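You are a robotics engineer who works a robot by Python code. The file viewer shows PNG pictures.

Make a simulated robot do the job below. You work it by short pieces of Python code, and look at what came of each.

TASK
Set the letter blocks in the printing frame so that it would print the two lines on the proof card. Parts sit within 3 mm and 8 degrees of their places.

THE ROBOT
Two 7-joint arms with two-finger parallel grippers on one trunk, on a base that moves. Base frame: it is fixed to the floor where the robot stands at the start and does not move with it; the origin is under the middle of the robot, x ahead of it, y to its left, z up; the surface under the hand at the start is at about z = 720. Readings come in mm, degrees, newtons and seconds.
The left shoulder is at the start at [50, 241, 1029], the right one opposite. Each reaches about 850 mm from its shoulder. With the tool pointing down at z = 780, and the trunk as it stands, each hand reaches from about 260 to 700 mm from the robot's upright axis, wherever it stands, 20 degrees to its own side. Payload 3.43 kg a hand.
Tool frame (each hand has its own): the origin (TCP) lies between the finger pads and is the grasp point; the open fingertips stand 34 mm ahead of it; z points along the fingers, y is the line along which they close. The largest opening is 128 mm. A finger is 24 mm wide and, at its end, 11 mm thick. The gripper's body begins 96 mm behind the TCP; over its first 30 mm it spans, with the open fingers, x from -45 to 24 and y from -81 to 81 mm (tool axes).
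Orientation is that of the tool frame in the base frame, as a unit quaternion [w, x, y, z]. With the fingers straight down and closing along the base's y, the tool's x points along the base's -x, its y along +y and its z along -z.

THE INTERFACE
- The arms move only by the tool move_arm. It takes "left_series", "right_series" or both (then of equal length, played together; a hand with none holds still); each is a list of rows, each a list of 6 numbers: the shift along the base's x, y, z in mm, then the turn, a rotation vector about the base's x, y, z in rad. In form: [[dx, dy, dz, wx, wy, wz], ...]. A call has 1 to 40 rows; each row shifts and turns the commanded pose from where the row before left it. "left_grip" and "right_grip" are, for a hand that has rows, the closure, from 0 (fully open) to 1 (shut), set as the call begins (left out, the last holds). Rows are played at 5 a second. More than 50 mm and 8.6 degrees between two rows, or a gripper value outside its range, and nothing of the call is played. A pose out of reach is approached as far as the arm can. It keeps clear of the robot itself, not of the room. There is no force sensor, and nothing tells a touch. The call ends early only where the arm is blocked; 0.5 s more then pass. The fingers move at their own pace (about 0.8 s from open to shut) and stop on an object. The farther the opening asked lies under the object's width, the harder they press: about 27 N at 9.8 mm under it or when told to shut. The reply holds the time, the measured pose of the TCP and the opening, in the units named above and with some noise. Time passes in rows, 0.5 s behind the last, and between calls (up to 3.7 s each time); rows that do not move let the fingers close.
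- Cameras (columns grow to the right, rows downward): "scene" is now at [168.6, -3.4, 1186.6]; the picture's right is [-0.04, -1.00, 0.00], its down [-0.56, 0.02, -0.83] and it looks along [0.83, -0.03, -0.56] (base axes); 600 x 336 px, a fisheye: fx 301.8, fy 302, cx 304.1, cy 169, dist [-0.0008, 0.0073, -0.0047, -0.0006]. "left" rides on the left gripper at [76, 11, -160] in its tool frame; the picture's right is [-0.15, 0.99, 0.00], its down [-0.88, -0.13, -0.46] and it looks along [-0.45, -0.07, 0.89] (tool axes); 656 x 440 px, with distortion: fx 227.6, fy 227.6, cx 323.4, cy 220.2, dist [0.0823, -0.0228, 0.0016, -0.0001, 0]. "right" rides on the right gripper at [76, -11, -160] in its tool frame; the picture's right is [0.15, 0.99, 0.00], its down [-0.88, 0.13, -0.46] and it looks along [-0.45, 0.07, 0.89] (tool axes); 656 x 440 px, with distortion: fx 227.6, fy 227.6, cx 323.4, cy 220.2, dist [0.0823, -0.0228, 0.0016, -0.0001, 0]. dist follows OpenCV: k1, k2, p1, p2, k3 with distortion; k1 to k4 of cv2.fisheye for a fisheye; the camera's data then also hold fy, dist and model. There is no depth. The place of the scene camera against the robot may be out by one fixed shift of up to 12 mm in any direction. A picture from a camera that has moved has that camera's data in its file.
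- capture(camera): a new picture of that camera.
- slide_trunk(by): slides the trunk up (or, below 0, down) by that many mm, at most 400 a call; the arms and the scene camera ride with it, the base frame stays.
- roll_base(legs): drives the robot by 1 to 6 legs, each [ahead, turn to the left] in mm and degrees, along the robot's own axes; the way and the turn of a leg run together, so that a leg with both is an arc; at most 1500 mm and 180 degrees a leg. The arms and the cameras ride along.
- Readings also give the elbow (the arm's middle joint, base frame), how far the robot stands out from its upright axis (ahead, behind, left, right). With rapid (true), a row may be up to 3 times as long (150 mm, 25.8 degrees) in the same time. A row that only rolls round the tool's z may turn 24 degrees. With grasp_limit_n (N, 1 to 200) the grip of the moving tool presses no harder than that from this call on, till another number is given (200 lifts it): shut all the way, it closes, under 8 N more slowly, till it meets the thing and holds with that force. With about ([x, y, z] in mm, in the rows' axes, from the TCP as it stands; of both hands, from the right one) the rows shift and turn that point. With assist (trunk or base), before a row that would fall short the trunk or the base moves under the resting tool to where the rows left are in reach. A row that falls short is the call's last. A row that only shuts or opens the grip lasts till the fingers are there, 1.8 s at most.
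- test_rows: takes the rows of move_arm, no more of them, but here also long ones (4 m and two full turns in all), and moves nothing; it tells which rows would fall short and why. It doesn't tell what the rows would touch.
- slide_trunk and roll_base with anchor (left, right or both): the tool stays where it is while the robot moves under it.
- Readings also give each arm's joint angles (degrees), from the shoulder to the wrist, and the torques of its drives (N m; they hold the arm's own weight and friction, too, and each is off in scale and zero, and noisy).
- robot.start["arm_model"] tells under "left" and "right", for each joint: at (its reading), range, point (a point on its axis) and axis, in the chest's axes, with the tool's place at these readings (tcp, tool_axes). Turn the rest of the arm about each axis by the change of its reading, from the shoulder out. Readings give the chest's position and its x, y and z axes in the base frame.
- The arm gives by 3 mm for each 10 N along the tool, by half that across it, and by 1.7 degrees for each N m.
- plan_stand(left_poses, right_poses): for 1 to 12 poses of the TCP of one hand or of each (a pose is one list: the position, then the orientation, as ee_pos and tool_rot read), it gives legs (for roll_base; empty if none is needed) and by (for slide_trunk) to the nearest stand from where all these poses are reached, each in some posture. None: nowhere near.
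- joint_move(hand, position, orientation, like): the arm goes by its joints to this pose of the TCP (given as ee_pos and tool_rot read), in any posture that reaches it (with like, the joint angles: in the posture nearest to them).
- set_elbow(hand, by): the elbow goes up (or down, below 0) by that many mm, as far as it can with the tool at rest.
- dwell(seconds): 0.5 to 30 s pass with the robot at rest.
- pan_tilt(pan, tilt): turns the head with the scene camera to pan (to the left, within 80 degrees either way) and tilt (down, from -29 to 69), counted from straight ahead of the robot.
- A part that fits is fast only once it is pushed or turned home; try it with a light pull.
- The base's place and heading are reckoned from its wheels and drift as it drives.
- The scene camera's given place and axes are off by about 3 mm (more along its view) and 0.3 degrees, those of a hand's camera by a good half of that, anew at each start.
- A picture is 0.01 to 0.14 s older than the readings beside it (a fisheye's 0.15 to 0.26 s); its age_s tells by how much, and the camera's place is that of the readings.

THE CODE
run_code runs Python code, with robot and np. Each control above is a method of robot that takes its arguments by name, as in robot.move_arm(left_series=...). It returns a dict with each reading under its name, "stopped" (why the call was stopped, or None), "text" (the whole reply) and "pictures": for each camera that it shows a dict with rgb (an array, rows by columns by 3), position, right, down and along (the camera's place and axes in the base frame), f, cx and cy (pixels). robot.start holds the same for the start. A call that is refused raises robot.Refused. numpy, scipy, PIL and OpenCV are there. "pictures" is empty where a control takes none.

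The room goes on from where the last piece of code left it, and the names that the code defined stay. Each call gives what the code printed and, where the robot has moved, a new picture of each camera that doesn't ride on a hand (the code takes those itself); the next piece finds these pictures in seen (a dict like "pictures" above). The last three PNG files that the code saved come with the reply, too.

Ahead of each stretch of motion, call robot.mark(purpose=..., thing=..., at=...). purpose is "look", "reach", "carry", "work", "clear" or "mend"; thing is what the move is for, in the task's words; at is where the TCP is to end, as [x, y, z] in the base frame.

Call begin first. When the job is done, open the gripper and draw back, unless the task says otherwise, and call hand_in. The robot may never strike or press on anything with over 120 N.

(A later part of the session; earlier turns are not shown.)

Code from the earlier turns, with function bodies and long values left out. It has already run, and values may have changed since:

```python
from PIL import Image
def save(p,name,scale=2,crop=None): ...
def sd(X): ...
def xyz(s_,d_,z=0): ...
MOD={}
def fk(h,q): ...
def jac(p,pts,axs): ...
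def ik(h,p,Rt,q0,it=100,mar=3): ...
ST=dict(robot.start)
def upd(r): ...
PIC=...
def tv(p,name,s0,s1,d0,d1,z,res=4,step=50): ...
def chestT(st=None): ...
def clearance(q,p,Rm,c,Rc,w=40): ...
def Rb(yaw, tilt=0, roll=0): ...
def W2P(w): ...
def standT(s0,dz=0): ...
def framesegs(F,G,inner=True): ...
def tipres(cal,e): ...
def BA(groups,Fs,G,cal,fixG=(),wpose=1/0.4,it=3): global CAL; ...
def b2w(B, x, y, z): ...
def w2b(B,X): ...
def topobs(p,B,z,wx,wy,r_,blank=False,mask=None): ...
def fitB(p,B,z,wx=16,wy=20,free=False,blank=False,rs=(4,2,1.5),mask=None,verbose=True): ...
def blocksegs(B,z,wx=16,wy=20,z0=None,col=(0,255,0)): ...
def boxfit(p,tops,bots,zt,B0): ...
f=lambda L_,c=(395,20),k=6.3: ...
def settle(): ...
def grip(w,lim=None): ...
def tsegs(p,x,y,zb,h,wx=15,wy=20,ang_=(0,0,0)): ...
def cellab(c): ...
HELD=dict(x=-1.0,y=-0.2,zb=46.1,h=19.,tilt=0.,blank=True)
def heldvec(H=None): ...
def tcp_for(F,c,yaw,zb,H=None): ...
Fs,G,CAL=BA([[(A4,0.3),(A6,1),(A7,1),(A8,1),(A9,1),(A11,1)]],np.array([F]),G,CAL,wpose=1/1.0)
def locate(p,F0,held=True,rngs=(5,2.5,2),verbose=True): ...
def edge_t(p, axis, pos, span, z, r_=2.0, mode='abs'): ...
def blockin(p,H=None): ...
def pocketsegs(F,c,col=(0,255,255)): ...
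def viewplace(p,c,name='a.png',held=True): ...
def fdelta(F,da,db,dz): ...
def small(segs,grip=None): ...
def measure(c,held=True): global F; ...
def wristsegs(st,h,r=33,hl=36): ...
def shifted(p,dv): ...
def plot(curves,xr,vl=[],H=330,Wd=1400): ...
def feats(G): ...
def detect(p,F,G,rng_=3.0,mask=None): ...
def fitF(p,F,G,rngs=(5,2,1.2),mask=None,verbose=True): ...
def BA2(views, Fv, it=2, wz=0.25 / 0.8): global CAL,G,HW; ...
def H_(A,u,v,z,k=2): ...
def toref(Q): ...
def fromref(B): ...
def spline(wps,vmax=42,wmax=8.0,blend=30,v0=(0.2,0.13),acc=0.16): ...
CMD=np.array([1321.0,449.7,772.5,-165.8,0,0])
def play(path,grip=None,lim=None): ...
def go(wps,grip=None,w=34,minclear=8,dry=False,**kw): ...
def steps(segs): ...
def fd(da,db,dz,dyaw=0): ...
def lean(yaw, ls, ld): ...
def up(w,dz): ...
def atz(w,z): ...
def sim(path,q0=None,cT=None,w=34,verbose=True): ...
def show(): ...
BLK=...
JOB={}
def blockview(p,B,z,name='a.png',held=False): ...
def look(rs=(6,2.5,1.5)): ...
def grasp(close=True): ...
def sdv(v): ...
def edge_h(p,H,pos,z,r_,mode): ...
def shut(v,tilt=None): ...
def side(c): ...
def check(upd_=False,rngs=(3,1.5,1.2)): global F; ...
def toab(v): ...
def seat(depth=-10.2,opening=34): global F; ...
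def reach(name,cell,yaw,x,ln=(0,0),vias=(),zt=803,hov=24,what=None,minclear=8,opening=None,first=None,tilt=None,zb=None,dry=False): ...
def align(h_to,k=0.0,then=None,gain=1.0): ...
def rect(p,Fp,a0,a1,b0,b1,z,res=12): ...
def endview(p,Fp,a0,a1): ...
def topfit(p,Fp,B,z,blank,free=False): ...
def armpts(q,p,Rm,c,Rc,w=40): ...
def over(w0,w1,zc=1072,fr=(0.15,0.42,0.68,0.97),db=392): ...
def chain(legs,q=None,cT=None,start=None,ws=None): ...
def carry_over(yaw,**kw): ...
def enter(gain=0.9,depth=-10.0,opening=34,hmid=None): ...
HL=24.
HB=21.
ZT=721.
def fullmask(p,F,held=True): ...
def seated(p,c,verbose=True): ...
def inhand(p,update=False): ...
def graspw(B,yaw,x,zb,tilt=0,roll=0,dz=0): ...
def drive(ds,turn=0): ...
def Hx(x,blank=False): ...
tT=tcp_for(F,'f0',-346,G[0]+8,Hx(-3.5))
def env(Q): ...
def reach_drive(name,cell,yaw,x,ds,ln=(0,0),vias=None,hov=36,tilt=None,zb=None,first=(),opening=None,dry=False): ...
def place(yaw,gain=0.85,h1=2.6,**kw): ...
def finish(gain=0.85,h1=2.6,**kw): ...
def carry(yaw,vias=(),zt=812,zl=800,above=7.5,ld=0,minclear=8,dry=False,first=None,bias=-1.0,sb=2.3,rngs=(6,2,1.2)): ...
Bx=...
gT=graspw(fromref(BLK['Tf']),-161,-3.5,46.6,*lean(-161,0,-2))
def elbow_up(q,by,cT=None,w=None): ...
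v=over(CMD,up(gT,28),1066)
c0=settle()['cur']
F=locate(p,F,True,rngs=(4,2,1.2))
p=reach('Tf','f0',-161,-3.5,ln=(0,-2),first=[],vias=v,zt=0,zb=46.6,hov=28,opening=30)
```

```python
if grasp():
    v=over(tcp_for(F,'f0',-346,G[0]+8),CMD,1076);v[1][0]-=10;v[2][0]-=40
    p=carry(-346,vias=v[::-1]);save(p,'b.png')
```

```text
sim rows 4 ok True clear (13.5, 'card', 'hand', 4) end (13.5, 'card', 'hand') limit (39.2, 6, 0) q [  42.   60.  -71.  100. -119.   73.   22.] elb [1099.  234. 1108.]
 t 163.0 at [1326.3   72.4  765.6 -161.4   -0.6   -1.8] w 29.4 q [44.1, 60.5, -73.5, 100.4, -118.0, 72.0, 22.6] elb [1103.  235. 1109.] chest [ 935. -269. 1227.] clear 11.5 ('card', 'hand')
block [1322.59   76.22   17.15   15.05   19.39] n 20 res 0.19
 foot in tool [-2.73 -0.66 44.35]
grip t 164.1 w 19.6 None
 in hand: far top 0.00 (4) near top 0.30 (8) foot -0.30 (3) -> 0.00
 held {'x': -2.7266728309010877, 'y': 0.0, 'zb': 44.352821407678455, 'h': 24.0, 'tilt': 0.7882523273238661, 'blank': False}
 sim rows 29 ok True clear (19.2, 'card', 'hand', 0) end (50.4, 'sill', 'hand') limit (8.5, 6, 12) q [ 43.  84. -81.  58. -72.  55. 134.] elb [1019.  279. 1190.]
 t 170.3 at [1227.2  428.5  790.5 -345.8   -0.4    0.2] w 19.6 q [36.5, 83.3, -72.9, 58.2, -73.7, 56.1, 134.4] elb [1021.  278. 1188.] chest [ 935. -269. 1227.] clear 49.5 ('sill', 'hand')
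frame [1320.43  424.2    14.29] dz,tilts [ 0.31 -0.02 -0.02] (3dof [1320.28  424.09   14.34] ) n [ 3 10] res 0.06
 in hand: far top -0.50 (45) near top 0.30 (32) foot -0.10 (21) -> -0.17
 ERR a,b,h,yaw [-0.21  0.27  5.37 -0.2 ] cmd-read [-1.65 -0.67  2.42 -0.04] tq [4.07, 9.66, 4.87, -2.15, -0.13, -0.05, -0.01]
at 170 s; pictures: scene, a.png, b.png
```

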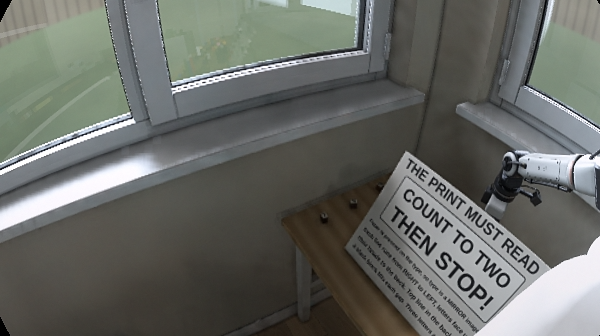

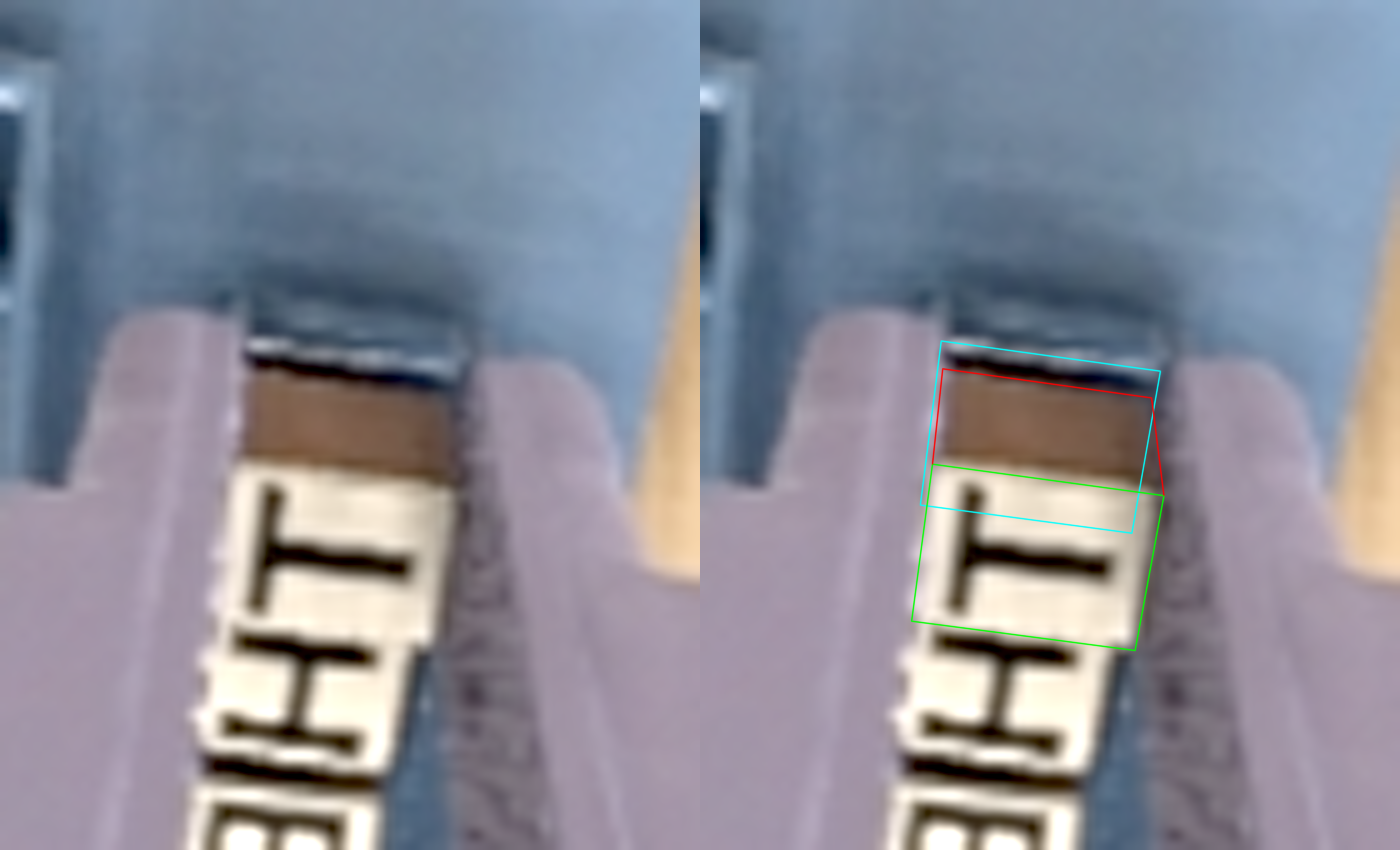

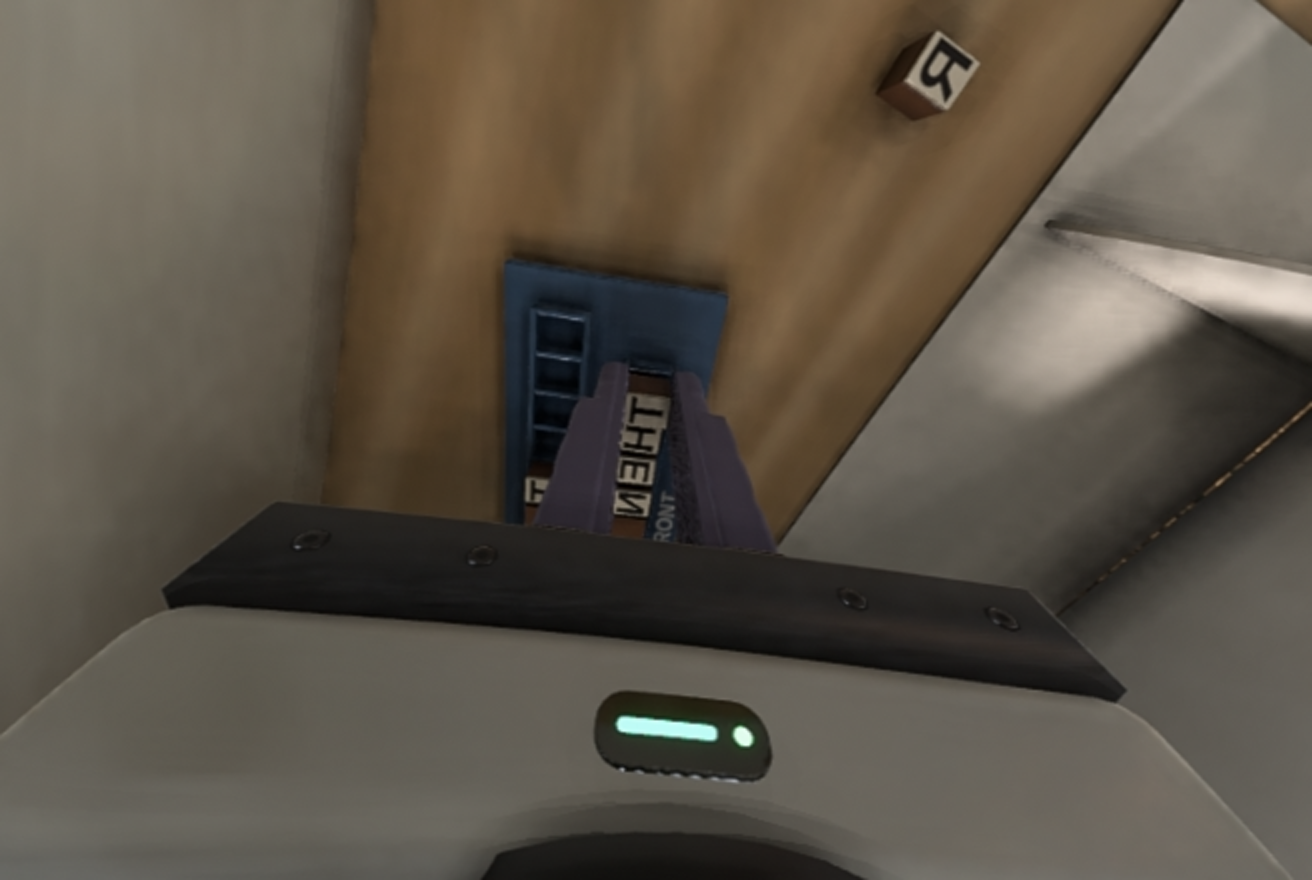

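```python
import inspect
p=align(2.6,gain=.85)
```

```text
in hand: far top 0.60 (44) near top 0.40 (32) foot -0.20 (17) -> 0.50
 ERR a,b,h,yaw [-0.26  0.31  2.79 -0.18] cmd-read [-1.05 -2.39  2.06 -0.06] tq [4.05, 9.46, 4.81, -2.39, -0.1, -0.03, -0.01]
at 171 s; pictures: scene, a.png
```

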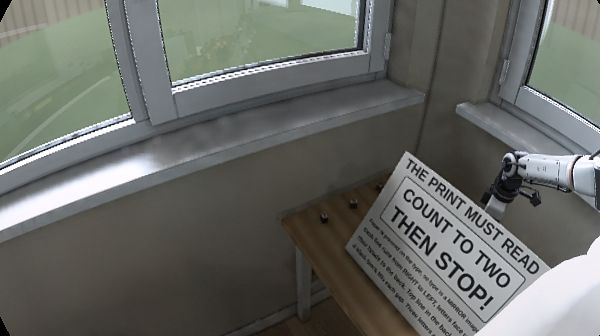

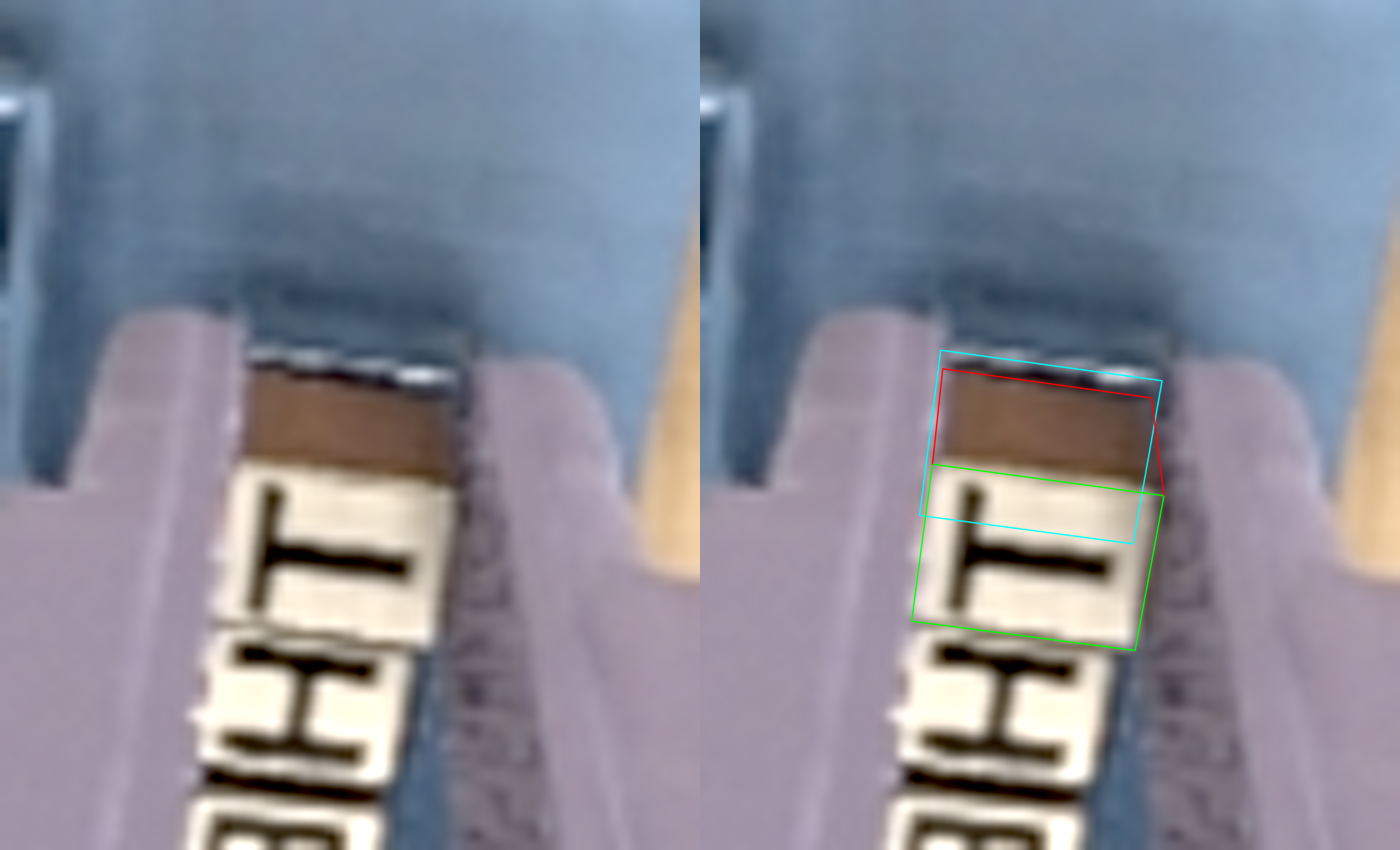

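```python
HELD['x']+=0.3
p=check()
p=enter(gain=.8,depth=-8.3)
```

```text
in hand: far top 0.30 (43) near top 0.10 (31) foot -0.50 (16) -> 0.20
 ERR a,b,h,yaw [-0.53  0.34  2.73 -0.19] cmd-read [-1.05 -2.39  2.06 -0.06] tq [4.05, 9.46, 4.81, -2.39, -0.1, -0.03, -0.01]
 in hand: far top -0.10 (52) near top -0.10 (29) foot 0.80 (31) -> -0.10
 ERR a,b,h,yaw [ 0.   -0.79 -3.59  0.1 ] cmd-read [-1.5  -0.93  1.47 -0.06] tq [4.31, 9.49, 4.79, -2.09, -0.08, -0.06, -0.02]
 in hand: far top -0.10 (52) near top -0.10 (29) foot 0.80 (31) -> -0.10
 in hand: far top -0.10 (53) near top -0.30 (31) foot -0.60 (21) -> -0.20
 ERR a,b,h,yaw [-0.02 -0.64 -7.15 -0.04] cmd-read [-2.38  0.38  0.95 -0.05] tq [4.0, 9.24, 4.63, -2.89, -0.05, -0.05, -0.06]
grip t 173.6 w 34.6 None
 seated f0 [ 0.77 -0.36] turn 0.7
at 174 s; pictures: scene, a.png
```

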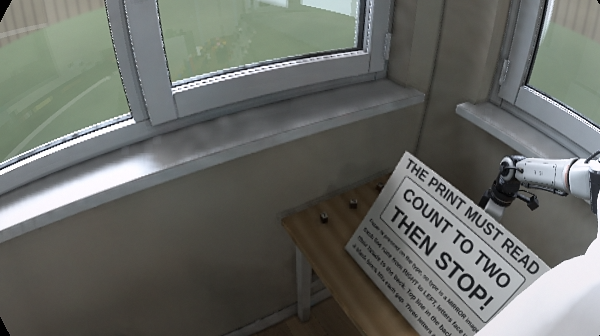

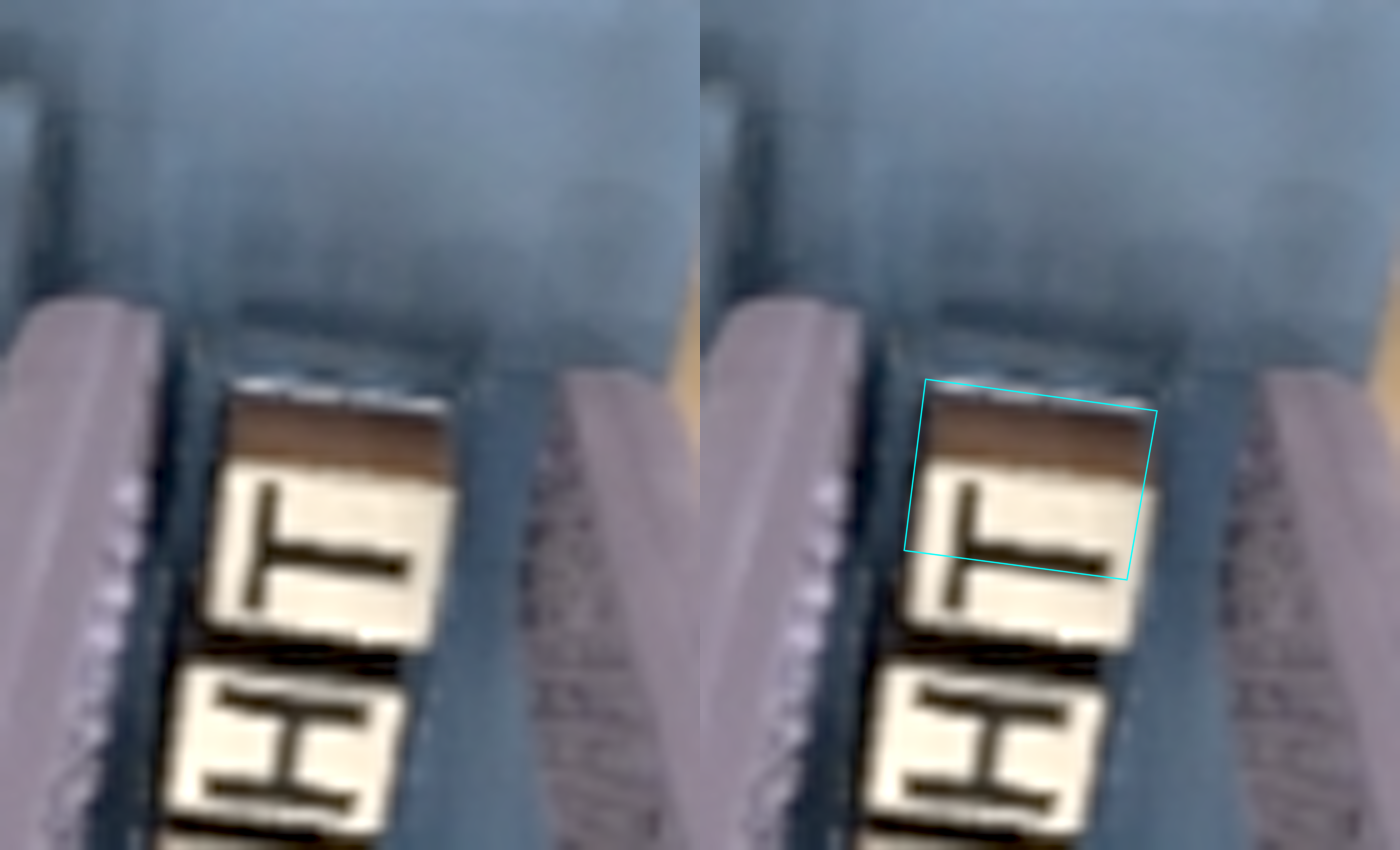

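```python
for i,p_ in enumerate(PIC):
    try:
        print(i,sd(p_['position']).round(), end=' | ')
    except Exception as e: print(i,'x',end=' | ')
tv(PIC[0],'a.png',420,780,100,400,745,res=4)
Image.fromarray(PIC[0]['rgb']).resize((1312,880),Image.BICUBIC).save('b.png')
```

```text
0 [ 603.  221. 1089.] | 1 [ 525. -227. 1181.] | 2 [ 996.  224. 1242.] | 3 [ 916. -222. 1334.] | 4 [1304.  228. 1243.] | 5 [1224. -218. 1334.] | 6 [1383.  372. 1019.] | 7 [1383.  372. 1019.] | 8 [1168.  432.  974.] | 9 [1143.  444.  925.] | 10 [1143.  444.  925.] | 11 [1100.  494.  927.] | 12 [1100.  494.  927.] | 13 [1389.  425.  951.] | 14 [1391.  419.  946.] | 15 [1391.  419.  946.] | 16 [1391.  420.  943.] | 17 [1392.  420.  936.] | 18 [1391.  421.  935.] | 19 [1392.  421.  935.] | 20 [1391.  422.  940.] | 21 [1391.  420.  936.] | 22 [1391.  420.  933.] | 23 [1224. -217. 1334.] | 24 [1165.  484.  952.] | 25 [1168.  485.  928.] | 26 [1169.  485.  928.] | 27 [1226.  487.  955.] | 28 [1224.  487.  950.] | 29 [1226.  486.  944.] | 30 [1225.  485.  940.] | 31 [1227.  486.  940.] | 32 [1051.  422.  926.] | 33 [1046.  425.  904.] | 34 [1046.  425.  904.] | 35 [1417.  371.  932.] | 36 [1417.  371.  932.] | 37 [1420.  370.  927.] | 38 [1421.  368.  926.] | 39 [1421.  368.  924.] | 40 [1421.  368.  923.] | 41 [1418.  368.  924.] | 42 [1420.  370.  920.] | 43 [1419.  370.  914.] | 44 [1419.  370.  912.] | 45 [1045.  490.  951.] | 46 [1045.  491.  926.] | 47 [1042.  492.  927.] | 48 [1411.  416.  956.] | 49 [1412.  414.  949.] | 50 [1411.  414.  944.] | 51 [1413.  415.  939.] | 52 [1412.  414.  936.] | 53 [1413.  416.  937.] | 54 [1413.  416.  937.] | 55 [1359.  -22.  959.] | 56 [1363.  -23.  929.] | 57 [1363.  -23.  928.] | 58 [1430.  411.  955.] | 59 [1431.  412.  951.] | 60 [1429.  412.  944.]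 | 61 [1428.  412.  938.] | 62 [1429.  412.  937.] | 63 [1321.    8.  963.] | 64 [1185.    5.  963.] | 65 [1185.    5.  963.] | 66 [1180.    6.  927.] | 67 [1181.    6.  928.] | 68 [1355.  384.  952.] | 69 [1356.  384.  950.] | 70 [1358.  384.  943.] | 71 [1357.  383.  937.] | 72 [1357.  383.  936.] | 73 [1110.  378.  954.] | 74 [1108.  379.  927.] | 75 [1108.  380.  927.] | 76 [1198.  446.  954.] | 77 [1194.  450.  949.] | 78 [1195.  450.  940.] | 79 [1194.  448.  936.] | 80 [1194.  449.  937.] | 81 [892. 407. 953.] | 82 [893. 409. 927.] | 83 [893. 410. 928.] | 84 [1172.  450.  952.] | 85 [1173.  452.  949.] | 86 [1174.  453.  941.] | 87 [1174.  453.  938.] | 88 [1174.  453.  936.] | 89 [1174.  453.  936.] | 90 [1174.  453.  936.] | 91 [1395.   34.  953.] | 92 [1395.   34.  924.] | 93 [1396.   33.  925.] | 94 [1155.  457.  949.] | 95 [1154.  458.  946.] | 96 [1154.  458.  946.] | 97 [1155.  456.  940.] | 98 [1156.  456.  936.] | 99 [1156.  456.  936.] |
at 174 s; pictures: a.png, b.png
```

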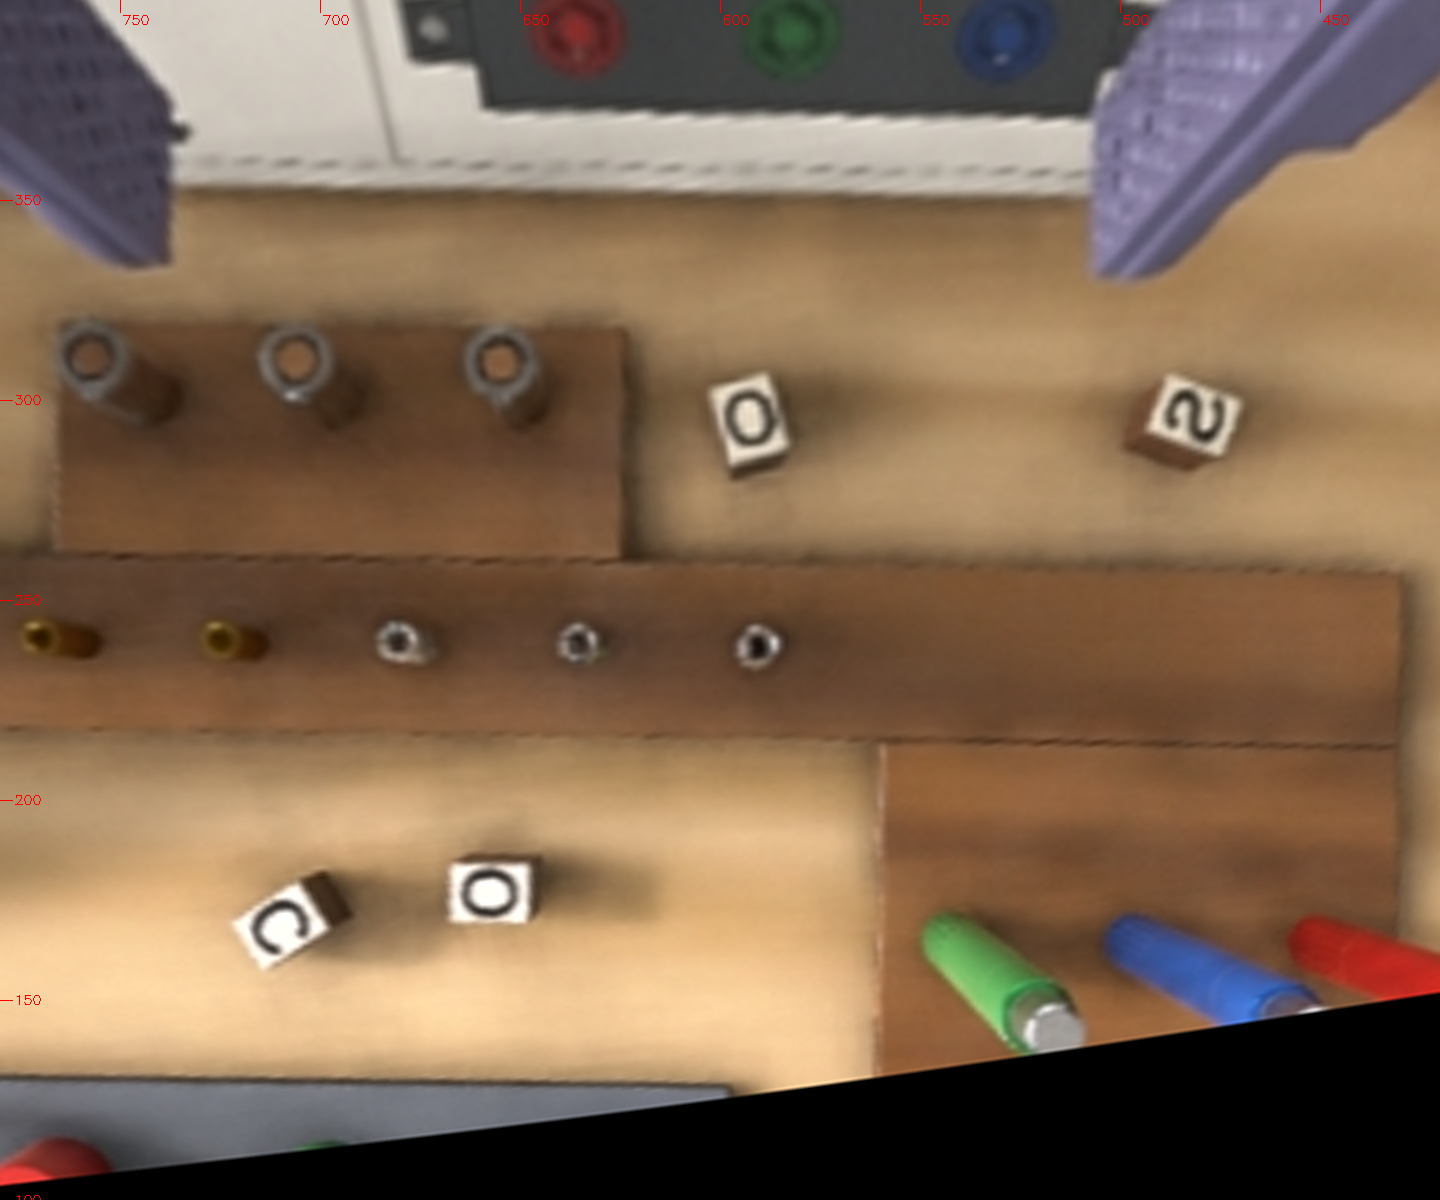

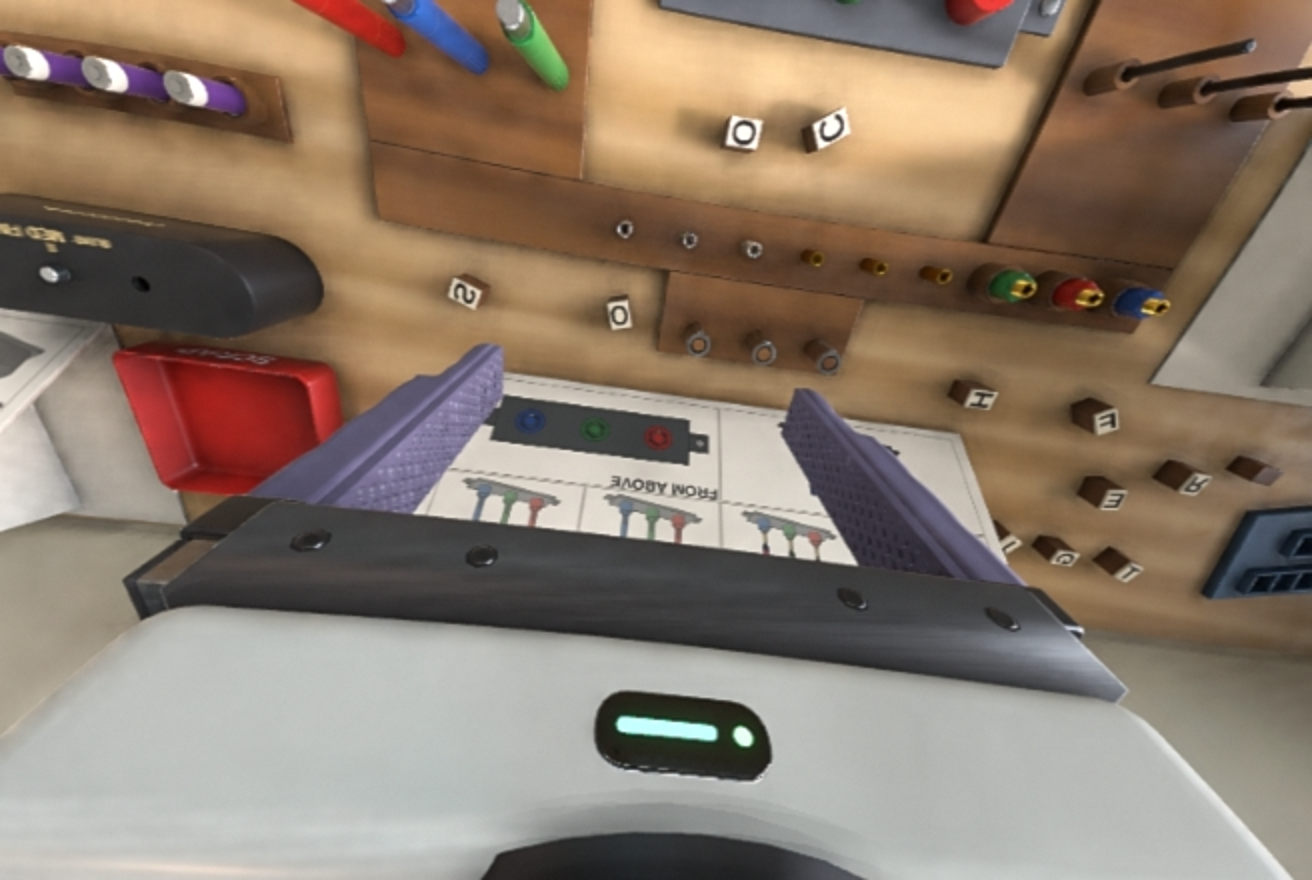

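```python
for y in (-180,-270,-90,0): print(y,'x',sdv(Rb(y)[:,0]).round(2),'y',sdv(Rb(y)[:,1]).round(2))
p0=PIC[0]; print(p0.keys())
if 'f32' not in p0: p0['f32']=p0['rgb'].astype(np.float32)
ims=[]
for nm,B in [('S',(481,295,118)),('Oa',(593,295,-195)),('Ob',(657,177,90)),('C',(711,168,55))]:
    try:
        x=fitB(p0,B,745,15,20,rs=(5,3,2));blockview(p0,x,745,'t.png');ims.append(np.array(Image.open('t.png'))[::2,::2])
    except Exception as e: print(nm,e)
Image.fromarray(np.vstack([np.hstack(ims[:2]),np.hstack(ims[2:])])).save('a.png')
```

```text
-180 x [ 1. -0.  0.] y [0. 1. 0.]
-270 x [0. 1. 0.] y [-1.  0.  0.]
-90 x [-0. -1.  0.] y [1. 0. 0.]
0 x [-1.  0.  0.] y [-0. -1.  0.]
dict_keys(['position', 'right', 'down', 'along', 'f', 'cx', 'cy', 'fy', 'dist', 'model', 'age_s', 'rgb', 'id', 'cam', 'st', 'f32'])
block [481.1  295.85 108.54  14.87  20.02] n 13 res 0.6
block [ 592.94  297.81 -163.98   15.06   19.88] n 20 res 0.18
block [658.36 178.87  89.47  14.94  19.92] n 20 res 0.14
block [711.46 170.11  58.64  15.03  19.94] n 13 res 0.67
at 174 s; pictures: t.png, a.png
```

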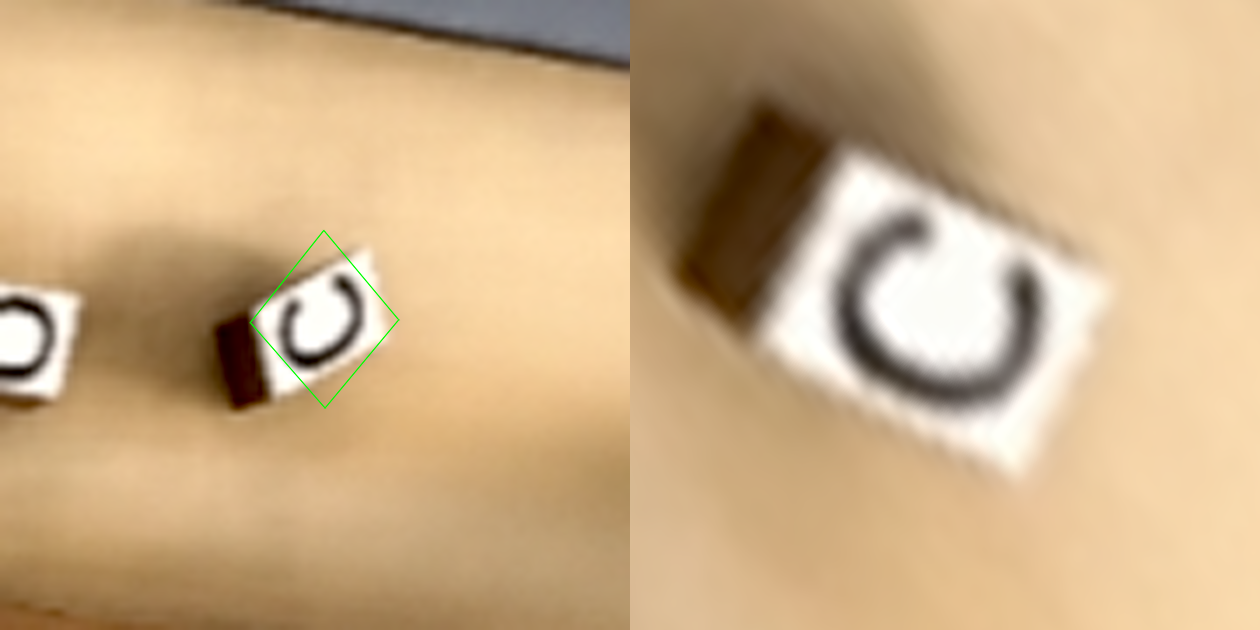

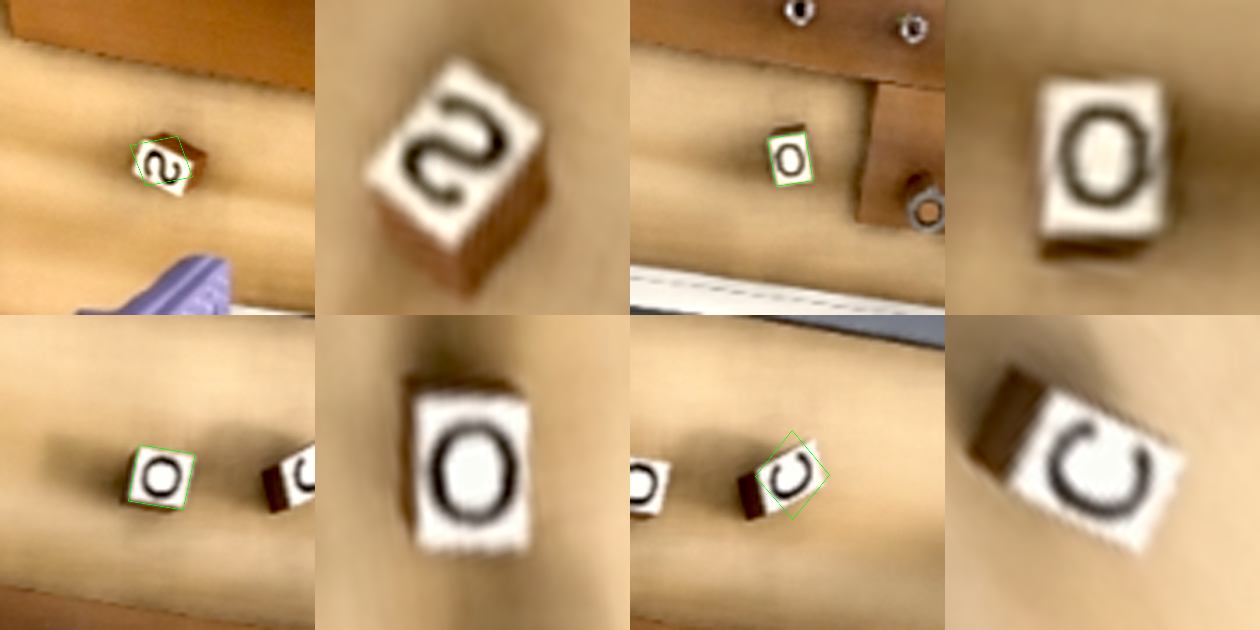

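```python
ims=[]
for nm,B in [('S',(481,297,63)),('S',(481,297,-117)),('Oa',(593,297,-164)),('C',(711,170,-60))]:
    x=fitB(p0,B,745,15,20,rs=(4,3,2));blockview(p0,x,745,'t.png');ims.append(np.array(Image.open('t.png'))[::2,::2])
Image.fromarray(np.vstack([np.hstack(ims[:2]),np.hstack(ims[2:])])).resize((1890,945),Image.BICUBIC).save('a.png')
# compare reference offsets using blocks seen in PIC[0] and later
for nm in ['H','E']:
    x=fitB(p0,np.array(BLK[nm],float),745,15,20,rs=(7,4,2));print(nm,BLK[nm])
import os;os.remove('t.png')
```

```text
block [481.28 298.4   69.6   15.04  19.94] n 20 res 0.13
block [ 481.28  298.4  -110.4    15.04   19.94] n 20 res 0.13
block [ 592.95  297.82 -163.98   15.07   19.87] n 20 res 0.18
block [711.09 170.75 -57.85  14.85  19.9 ] n 20 res 0.17
block [883.89 326.06  90.28  11.79  20.38] n 20 res 0.28
H (np.float64(880.0586016987543), np.float64(325.66872816640733), np.float64(91.91948947020718))
block [1033.51  403.56    6.11   14.91   20.65] n 17 res 0.28
E (1030.5, 402, 8.5)
at 174 s; pictures: a.png
```

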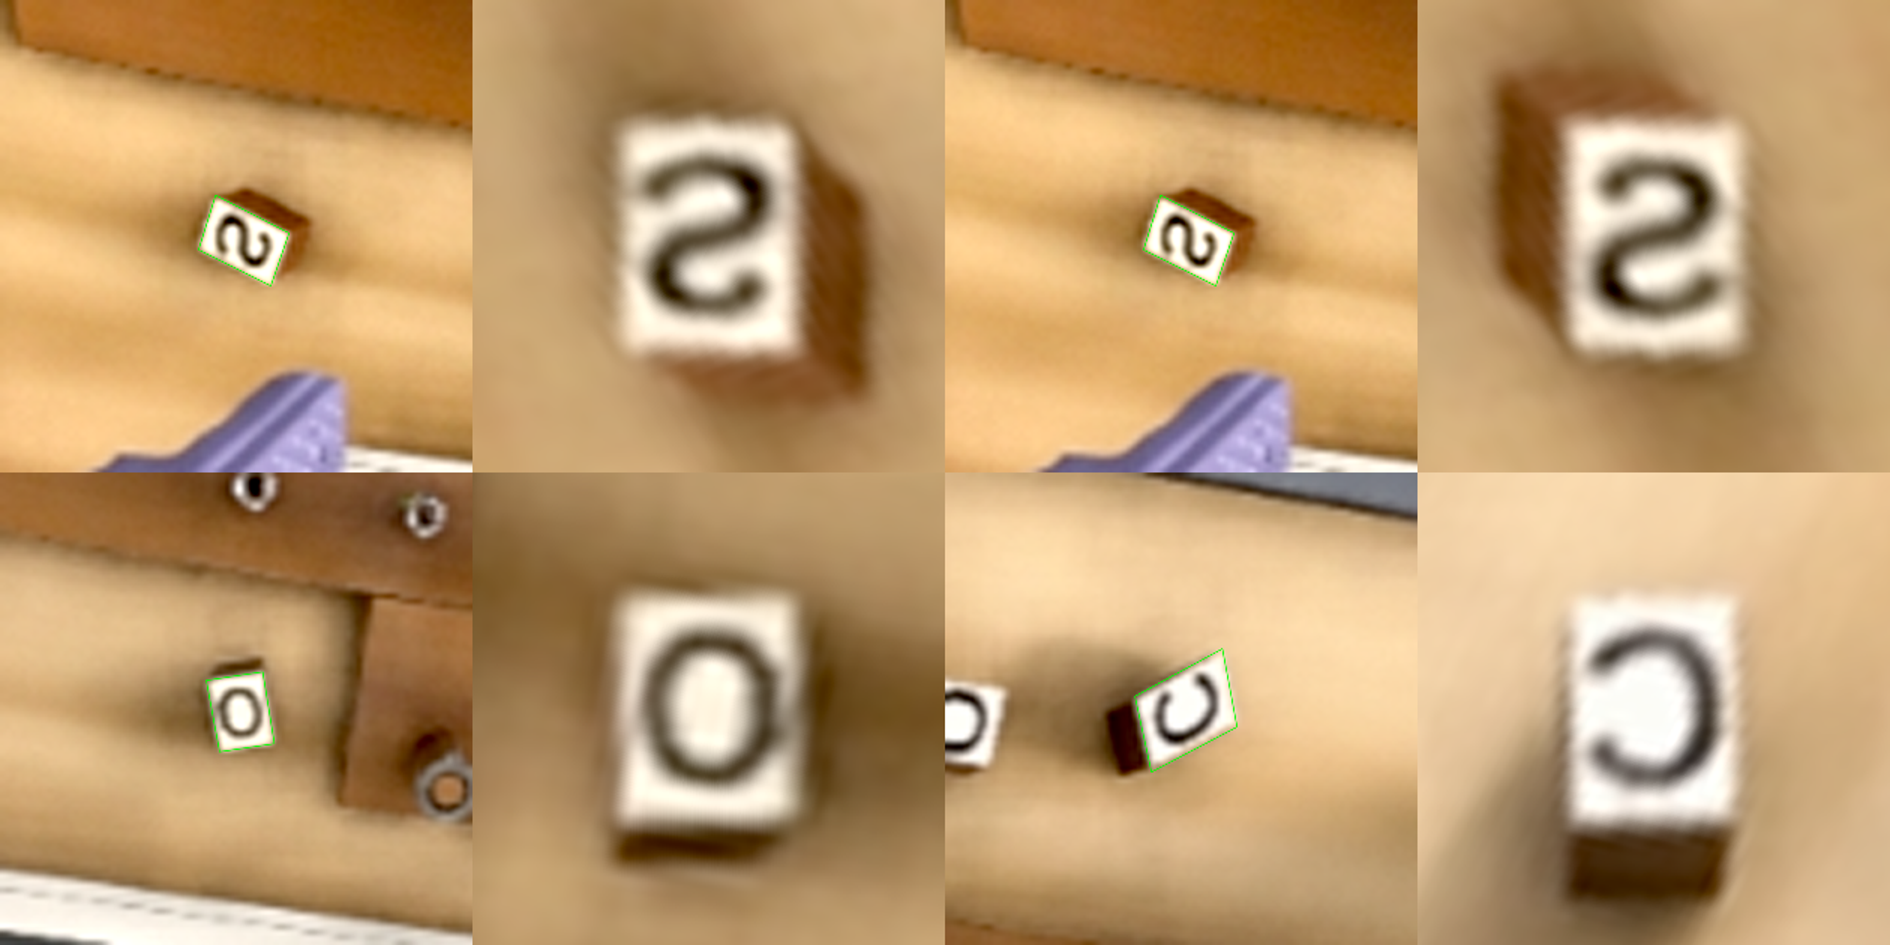

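```python
BLK.update(S=(479.5,297.5,-110.4),Oa=(591,297,-164.0),Ob=(656.4,178,89.5),C=(709,170,-57.8))
print(MOD['right']['rng'].T, ST['right_joint angles'], ST['stands out'])
B=fromref(BLK['S']);print(B)
for yaw in (-110,-290):
  for s0 in (935,800,700,600,500):
    ds=s0-935
    g=graspw(B,B[2]+180*round((yaw-B[2])/180),-3.5,46.6);hv=atz(g,835);h0=hv.copy();h0[0]-=ds
    v1=np.array([1080,400,812,-346+(yaw+346)*0.15,0,0]);v2=np.array([960,345,835,-346+(yaw+346)*0.6,0,0])
    print(yaw,s0)
    q,w=chain([[atz(CMD,803),v1]+([v2] if h0[0]<900 else [])+[h0]])
    q,w=chain([[g]],q=q,cT=standT(s0),start=hv)
```

```text
[[ -66.  -23. -147.    2. -164. -115. -172.]
 [ 170.  147.  147.  144.  164.  115.  172.]] [35.7, 81.5, -73.2, 56.3, -73.2, 55.0, 133.7] [345.0, 280.0, 608.0, 762.0]
[ 478.13  301.46 -110.04]
-110 935
 sim rows 34 ok False clear (21.8, 'card', 'hand', 17) end (51.4, 'misc', 'hand') limit (0.0, 2, 24) q [  91.  147. -147.   39.  -62.   58. -172.] elb [ 727.  148. 1207.]
 sim rows 5 ok False clear (34.3, 'misc', 'hand', 5) end (34.3, 'misc', 'hand') limit (0.0, 2, 0) q [ 104.  147. -147.   29.  -72.   56. -172.] elb [ 739.  148. 1148.]
-110 800
 sim rows 34 ok False clear (21.8, 'card', 'hand', 17) end (26.0, 'misc', 'hand') limit (0.0, 2, 25) q [  71.  147. -147.   73.  -46.   43. -172.] elb [ 735.  148. 1293.]
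 sim rows 5 ok False clear (34.3, 'misc', 'hand', 5) end (34.3, 'misc', 'hand') limit (0.0, 2, 0) q [  92.  147. -147.   55.  -59.   53. -172.] elb [ 593.  147. 1203.]
-110 700
 sim rows 34 ok True clear (21.8, 'card', 'hand', 17) end (26.0, 'misc', 'hand') limit (0.0, 2, 27) q [  63.  147. -144.   93.  -42.   28. -168.] elb [ 748.  149. 1330.]
 sim rows 5 ok False clear (34.3, 'misc', 'hand', 5) end (34.3, 'misc', 'hand') limit (0.0, 3, 2) q [  79.  147. -147.   84.  -63.   33. -154.] elb [ 493.  146. 1259.]
-110 600
 sim rows 34 ok True clear (21.7, 'misc', 'hand', 31) end (25.9, 'misc', 'hand') limit (0.0, 2, 31) q [  64.  147. -133.  106.  -75.   31. -129.] elb [ 748.  151. 1325.]
 sim rows 5 ok True clear (34.3, 'misc', 'hand', 5) end (34.3, 'misc', 'hand') limit (0.1, 2, 0) q [  75.  140. -144.   98.  -79.   26. -126.] elb [ 421.  176. 1272.]
-110 500
 sim rows 34 ok True clear (-4.9, 'card', 'hand', 28) end (21.0, 'misc', 'hand') limit (12.5, 2, 34) q [  55.  134. -123.  114.  -84.   28. -103.] elb [ 805.  204. 1335.]
 sim rows 5 ok True clear (34.3, 'misc', 'hand', 5) end (34.3, 'misc', 'hand') limit (10.5, 3, 5) q [  63.  123. -136.  105.  -88.   19.  -97.] elb [ 400.  235. 1286.]
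-290 935
 sim rows 23 ok False clear (26.0, 'misc', 'hand', 13) end (48.9, 'misc', 'hand') limit (0.0, 2, 14) q [ 107.  147. -147.    2.  -44.   73.  -35.] elb [ 742.  148. 1138.]
 sim rows 5 ok False clear (30.7, 'clutch', 'hand', 5) end (30.7, 'clutch', 'hand') limit (0.0, 2, 0) q [ 114.  147. -147.    2.  -51.   64.  -32.] elb [ 756.  148. 1108.]
-290 800
 sim rows 20 ok False clear (26.0, 'misc', 'hand', 13) end (26.0, 'misc', 'hand') limit (0.0, 2, 14) q [  74.  147. -147.   66.  -42.   48.    1.] elb [ 732.  148. 1280.]
 sim rows 5 ok False clear (30.7, 'clutch', 'hand', 5) end (30.7, 'clutch', 'hand') limit (0.0, 2, 0) q [  99.  147. -147.   41.  -53.   60.   -5.] elb [ 597.  147. 1173.]
-290 700
 sim rows 18 ok True clear (26.0, 'misc', 'hand', 13) end (26.0, 'misc', 'hand') limit (0.0, 2, 15) q [  64.  147. -144.   91.  -43.   29.   12.] elb [ 747.  149. 1326.]
 sim rows 5 ok False clear (30.7, 'clutch', 'hand', 5) end (30.7, 'clutch', 'hand') limit (0.0, 3, 2) q [  80.  147. -147.   82.  -61.   33.   24.] elb [ 493.  146. 1255.]
-290 600
 sim rows 15 ok True clear (28.6, 'misc', 'hand', 15) end (28.6, 'misc', 'hand') limit (5.3, 2, 15) q [  58.  142. -135.  105.  -63.   25.   44.] elb [ 774.  174. 1339.]
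 sim rows 5 ok True clear (30.7, 'clutch', 'hand', 5) end (30.7, 'clutch', 'hand') limit (0.2, 3, 5) q [  69.  134. -147.   96.  -64.   19.   45.] elb [ 447.  200. 1284.]
-290 500
 sim rows 14 ok True clear (25.7, 'misc', 'hand', 14) end (25.7, 'misc', 'hand') limit (18.7, 2, 14) q [  41.  128. -120.  112.  -66.   17.   66.] elb [ 856.  225. 1355.]
 sim rows 5 ok True clear (30.7, 'clutch', 'hand', 5) end (30.7, 'clutch', 'hand') limit (15.4, 3, 5) q [  47.  115. -132.  103.  -65.    9.   68.] elb [ 448.  254. 1299.]
at 174 s; pictures: none, as the robot has not moved
```

```python
def simdrive(w,ds,q,n=9):
    c,Rc=chestT();s_=sd(c)[0];out=[]
    for t in np.linspace(0,1,n):
        w2=np.array(w,float);w2[:2]+=sdv(Rc[:,0])[:2]*ds*t;cT=standT(s_+ds*t);p_,Rm=W2P(w2)
        cl=clearance(q,p_,Rm,*cT,20 if ST['right_gripper_width']<25 else 34);out.append((float(cl[0]),cl[1],cl[2],round(w2[0])))
    print(' drive worst',min(out));return min(out)[0]
def reach_far(name,cell,yaw,x,s0,vias,zh=835,ln=(0,0),tilt=None,zb=46.6,first=None,opening=None,dry=False):
    blank=name.startswith('K');h=HB if blank else HL;ds=s0-sd(chestT()[0])[0]
    B=fromref(BLK[name]);yaw=B[2]+180*round((yaw-B[2])/180);tl,rl=tilt or lean(yaw,*ln);g=graspw(B,yaw,x,zb,tl,rl)
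    JOB.clear();JOB.update(name=name,cell=cell,blank=blank,h=h,zb=zb,x=x,ln=ln,B=B,yaw=yaw,tilt=tilt,what=('blank block' if blank else 'letter block '+name[0]))
    hv=atz(g,zh);h0=hv.copy();h0[:2]-=sdv(chestT()[1][:,0])[:2]*ds
    wps=([atz(CMD,803)] if first is None else list(first))+list(vias)+[h0]
    q=go(wps,dry=True);cl=simdrive(h0,ds,q,25);chain([[g]],q=q,cT=standT(s0),start=hv)
    if dry: return
    assert cl>12
    robot.mark(purpose="reach",thing=JOB['what'],at=xyz(*g[:3]).tolist())
    go(wps,grip=opening);return drive(ds)
reach_far('S','f5',-290,3.5,530,[[1090,402,812,-338,0,0],[960,375,830,-310,0,0]],dry=True)
```

```text
sim rows 14 ok True clear (23.4, 'misc', 'hand', 14) end (23.4, 'misc', 'hand') limit (16.2, 2, 14) q [  44.  131. -125.  111.  -63.   17.   58.] elb [ 840.  216. 1356.]
every row is in reach
 drive worst (23.1, 'misc', 'hand', 834)
 sim rows 5 ok True clear (34.3, 'misc', 'hand', 5) end (34.3, 'misc', 'hand') limit (9.1, 3, 5) q [  52.  118. -138.  103.  -62.    8.   60.] elb [ 459.  246. 1299.]
at 174 s; pictures: scene
```

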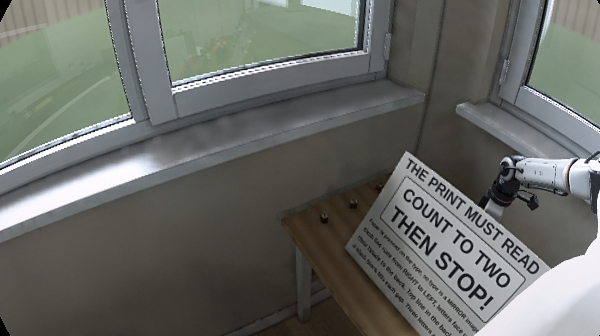

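```python
reach_far('S','f5',-290,3.5,530,[[1090,402,812,-338,0,0],[960,375,830,-310,0,0]])
p=look((9,4,2,1.5));save(p['rgb'],'b.png') if False else Image.fromarray(p['rgb']).resize((1312,880),Image.BICUBIC).save('b.png')
```

```text
sim rows 14 ok True clear (23.4, 'misc', 'hand', 14) end (23.4, 'misc', 'hand') limit (16.2, 2, 14) q [  44.  131. -125.  111.  -63.   17.   58.] elb [ 840.  216. 1356.]
every row is in reach
 drive worst (23.1, 'misc', 'hand', 834)
 sim rows 5 ok True clear (34.3, 'misc', 'hand', 5) end (34.3, 'misc', 'hand') limit (9.1, 3, 5) q [  52.  118. -138.  103.  -62.    8.   60.] elb [ 459.  246. 1299.]
 sim rows 14 ok True clear (23.4, 'misc', 'hand', 14) end (23.4, 'misc', 'hand') limit (16.2, 2, 14) q [  44.  131. -125.  111.  -63.   17.   58.] elb [ 840.  216. 1356.]
 t 176.9 at [ 883.7  301.6  834.6 -290.    -0.2    0. ] w 34.6 q [43.6, 130.6, -125.3, 111.1, -61.0, 16.3, 56.7] elb [ 841.  216. 1354.] chest [ 935. -269. 1226.] clear 22.1 ('misc', 'hand')
 t 179.8 at [ 470.4  297.9  832.9 -290.3   -0.1   -0.1] w 34.6 q [43.5, 130.6, -125.2, 111.2, -61.0, 16.3, 56.9] elb [ 430.  216. 1355.] chest [ 525. -274. 1227.] clear 39.6 ('misc', 'hand')
 heading -0.63 out [280.0, 280.0, 608.0, 669.0]
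block [ 473.42  298.97 -110.52   14.9    19.6 ] n 20 res 0.22
 block vs hand [-0.02 -3.2 ] yaw -0.2 cmd-read [-0.03  0.13  0.75 -0.03]
at 180 s; pictures: scene, a.png, b.png
```

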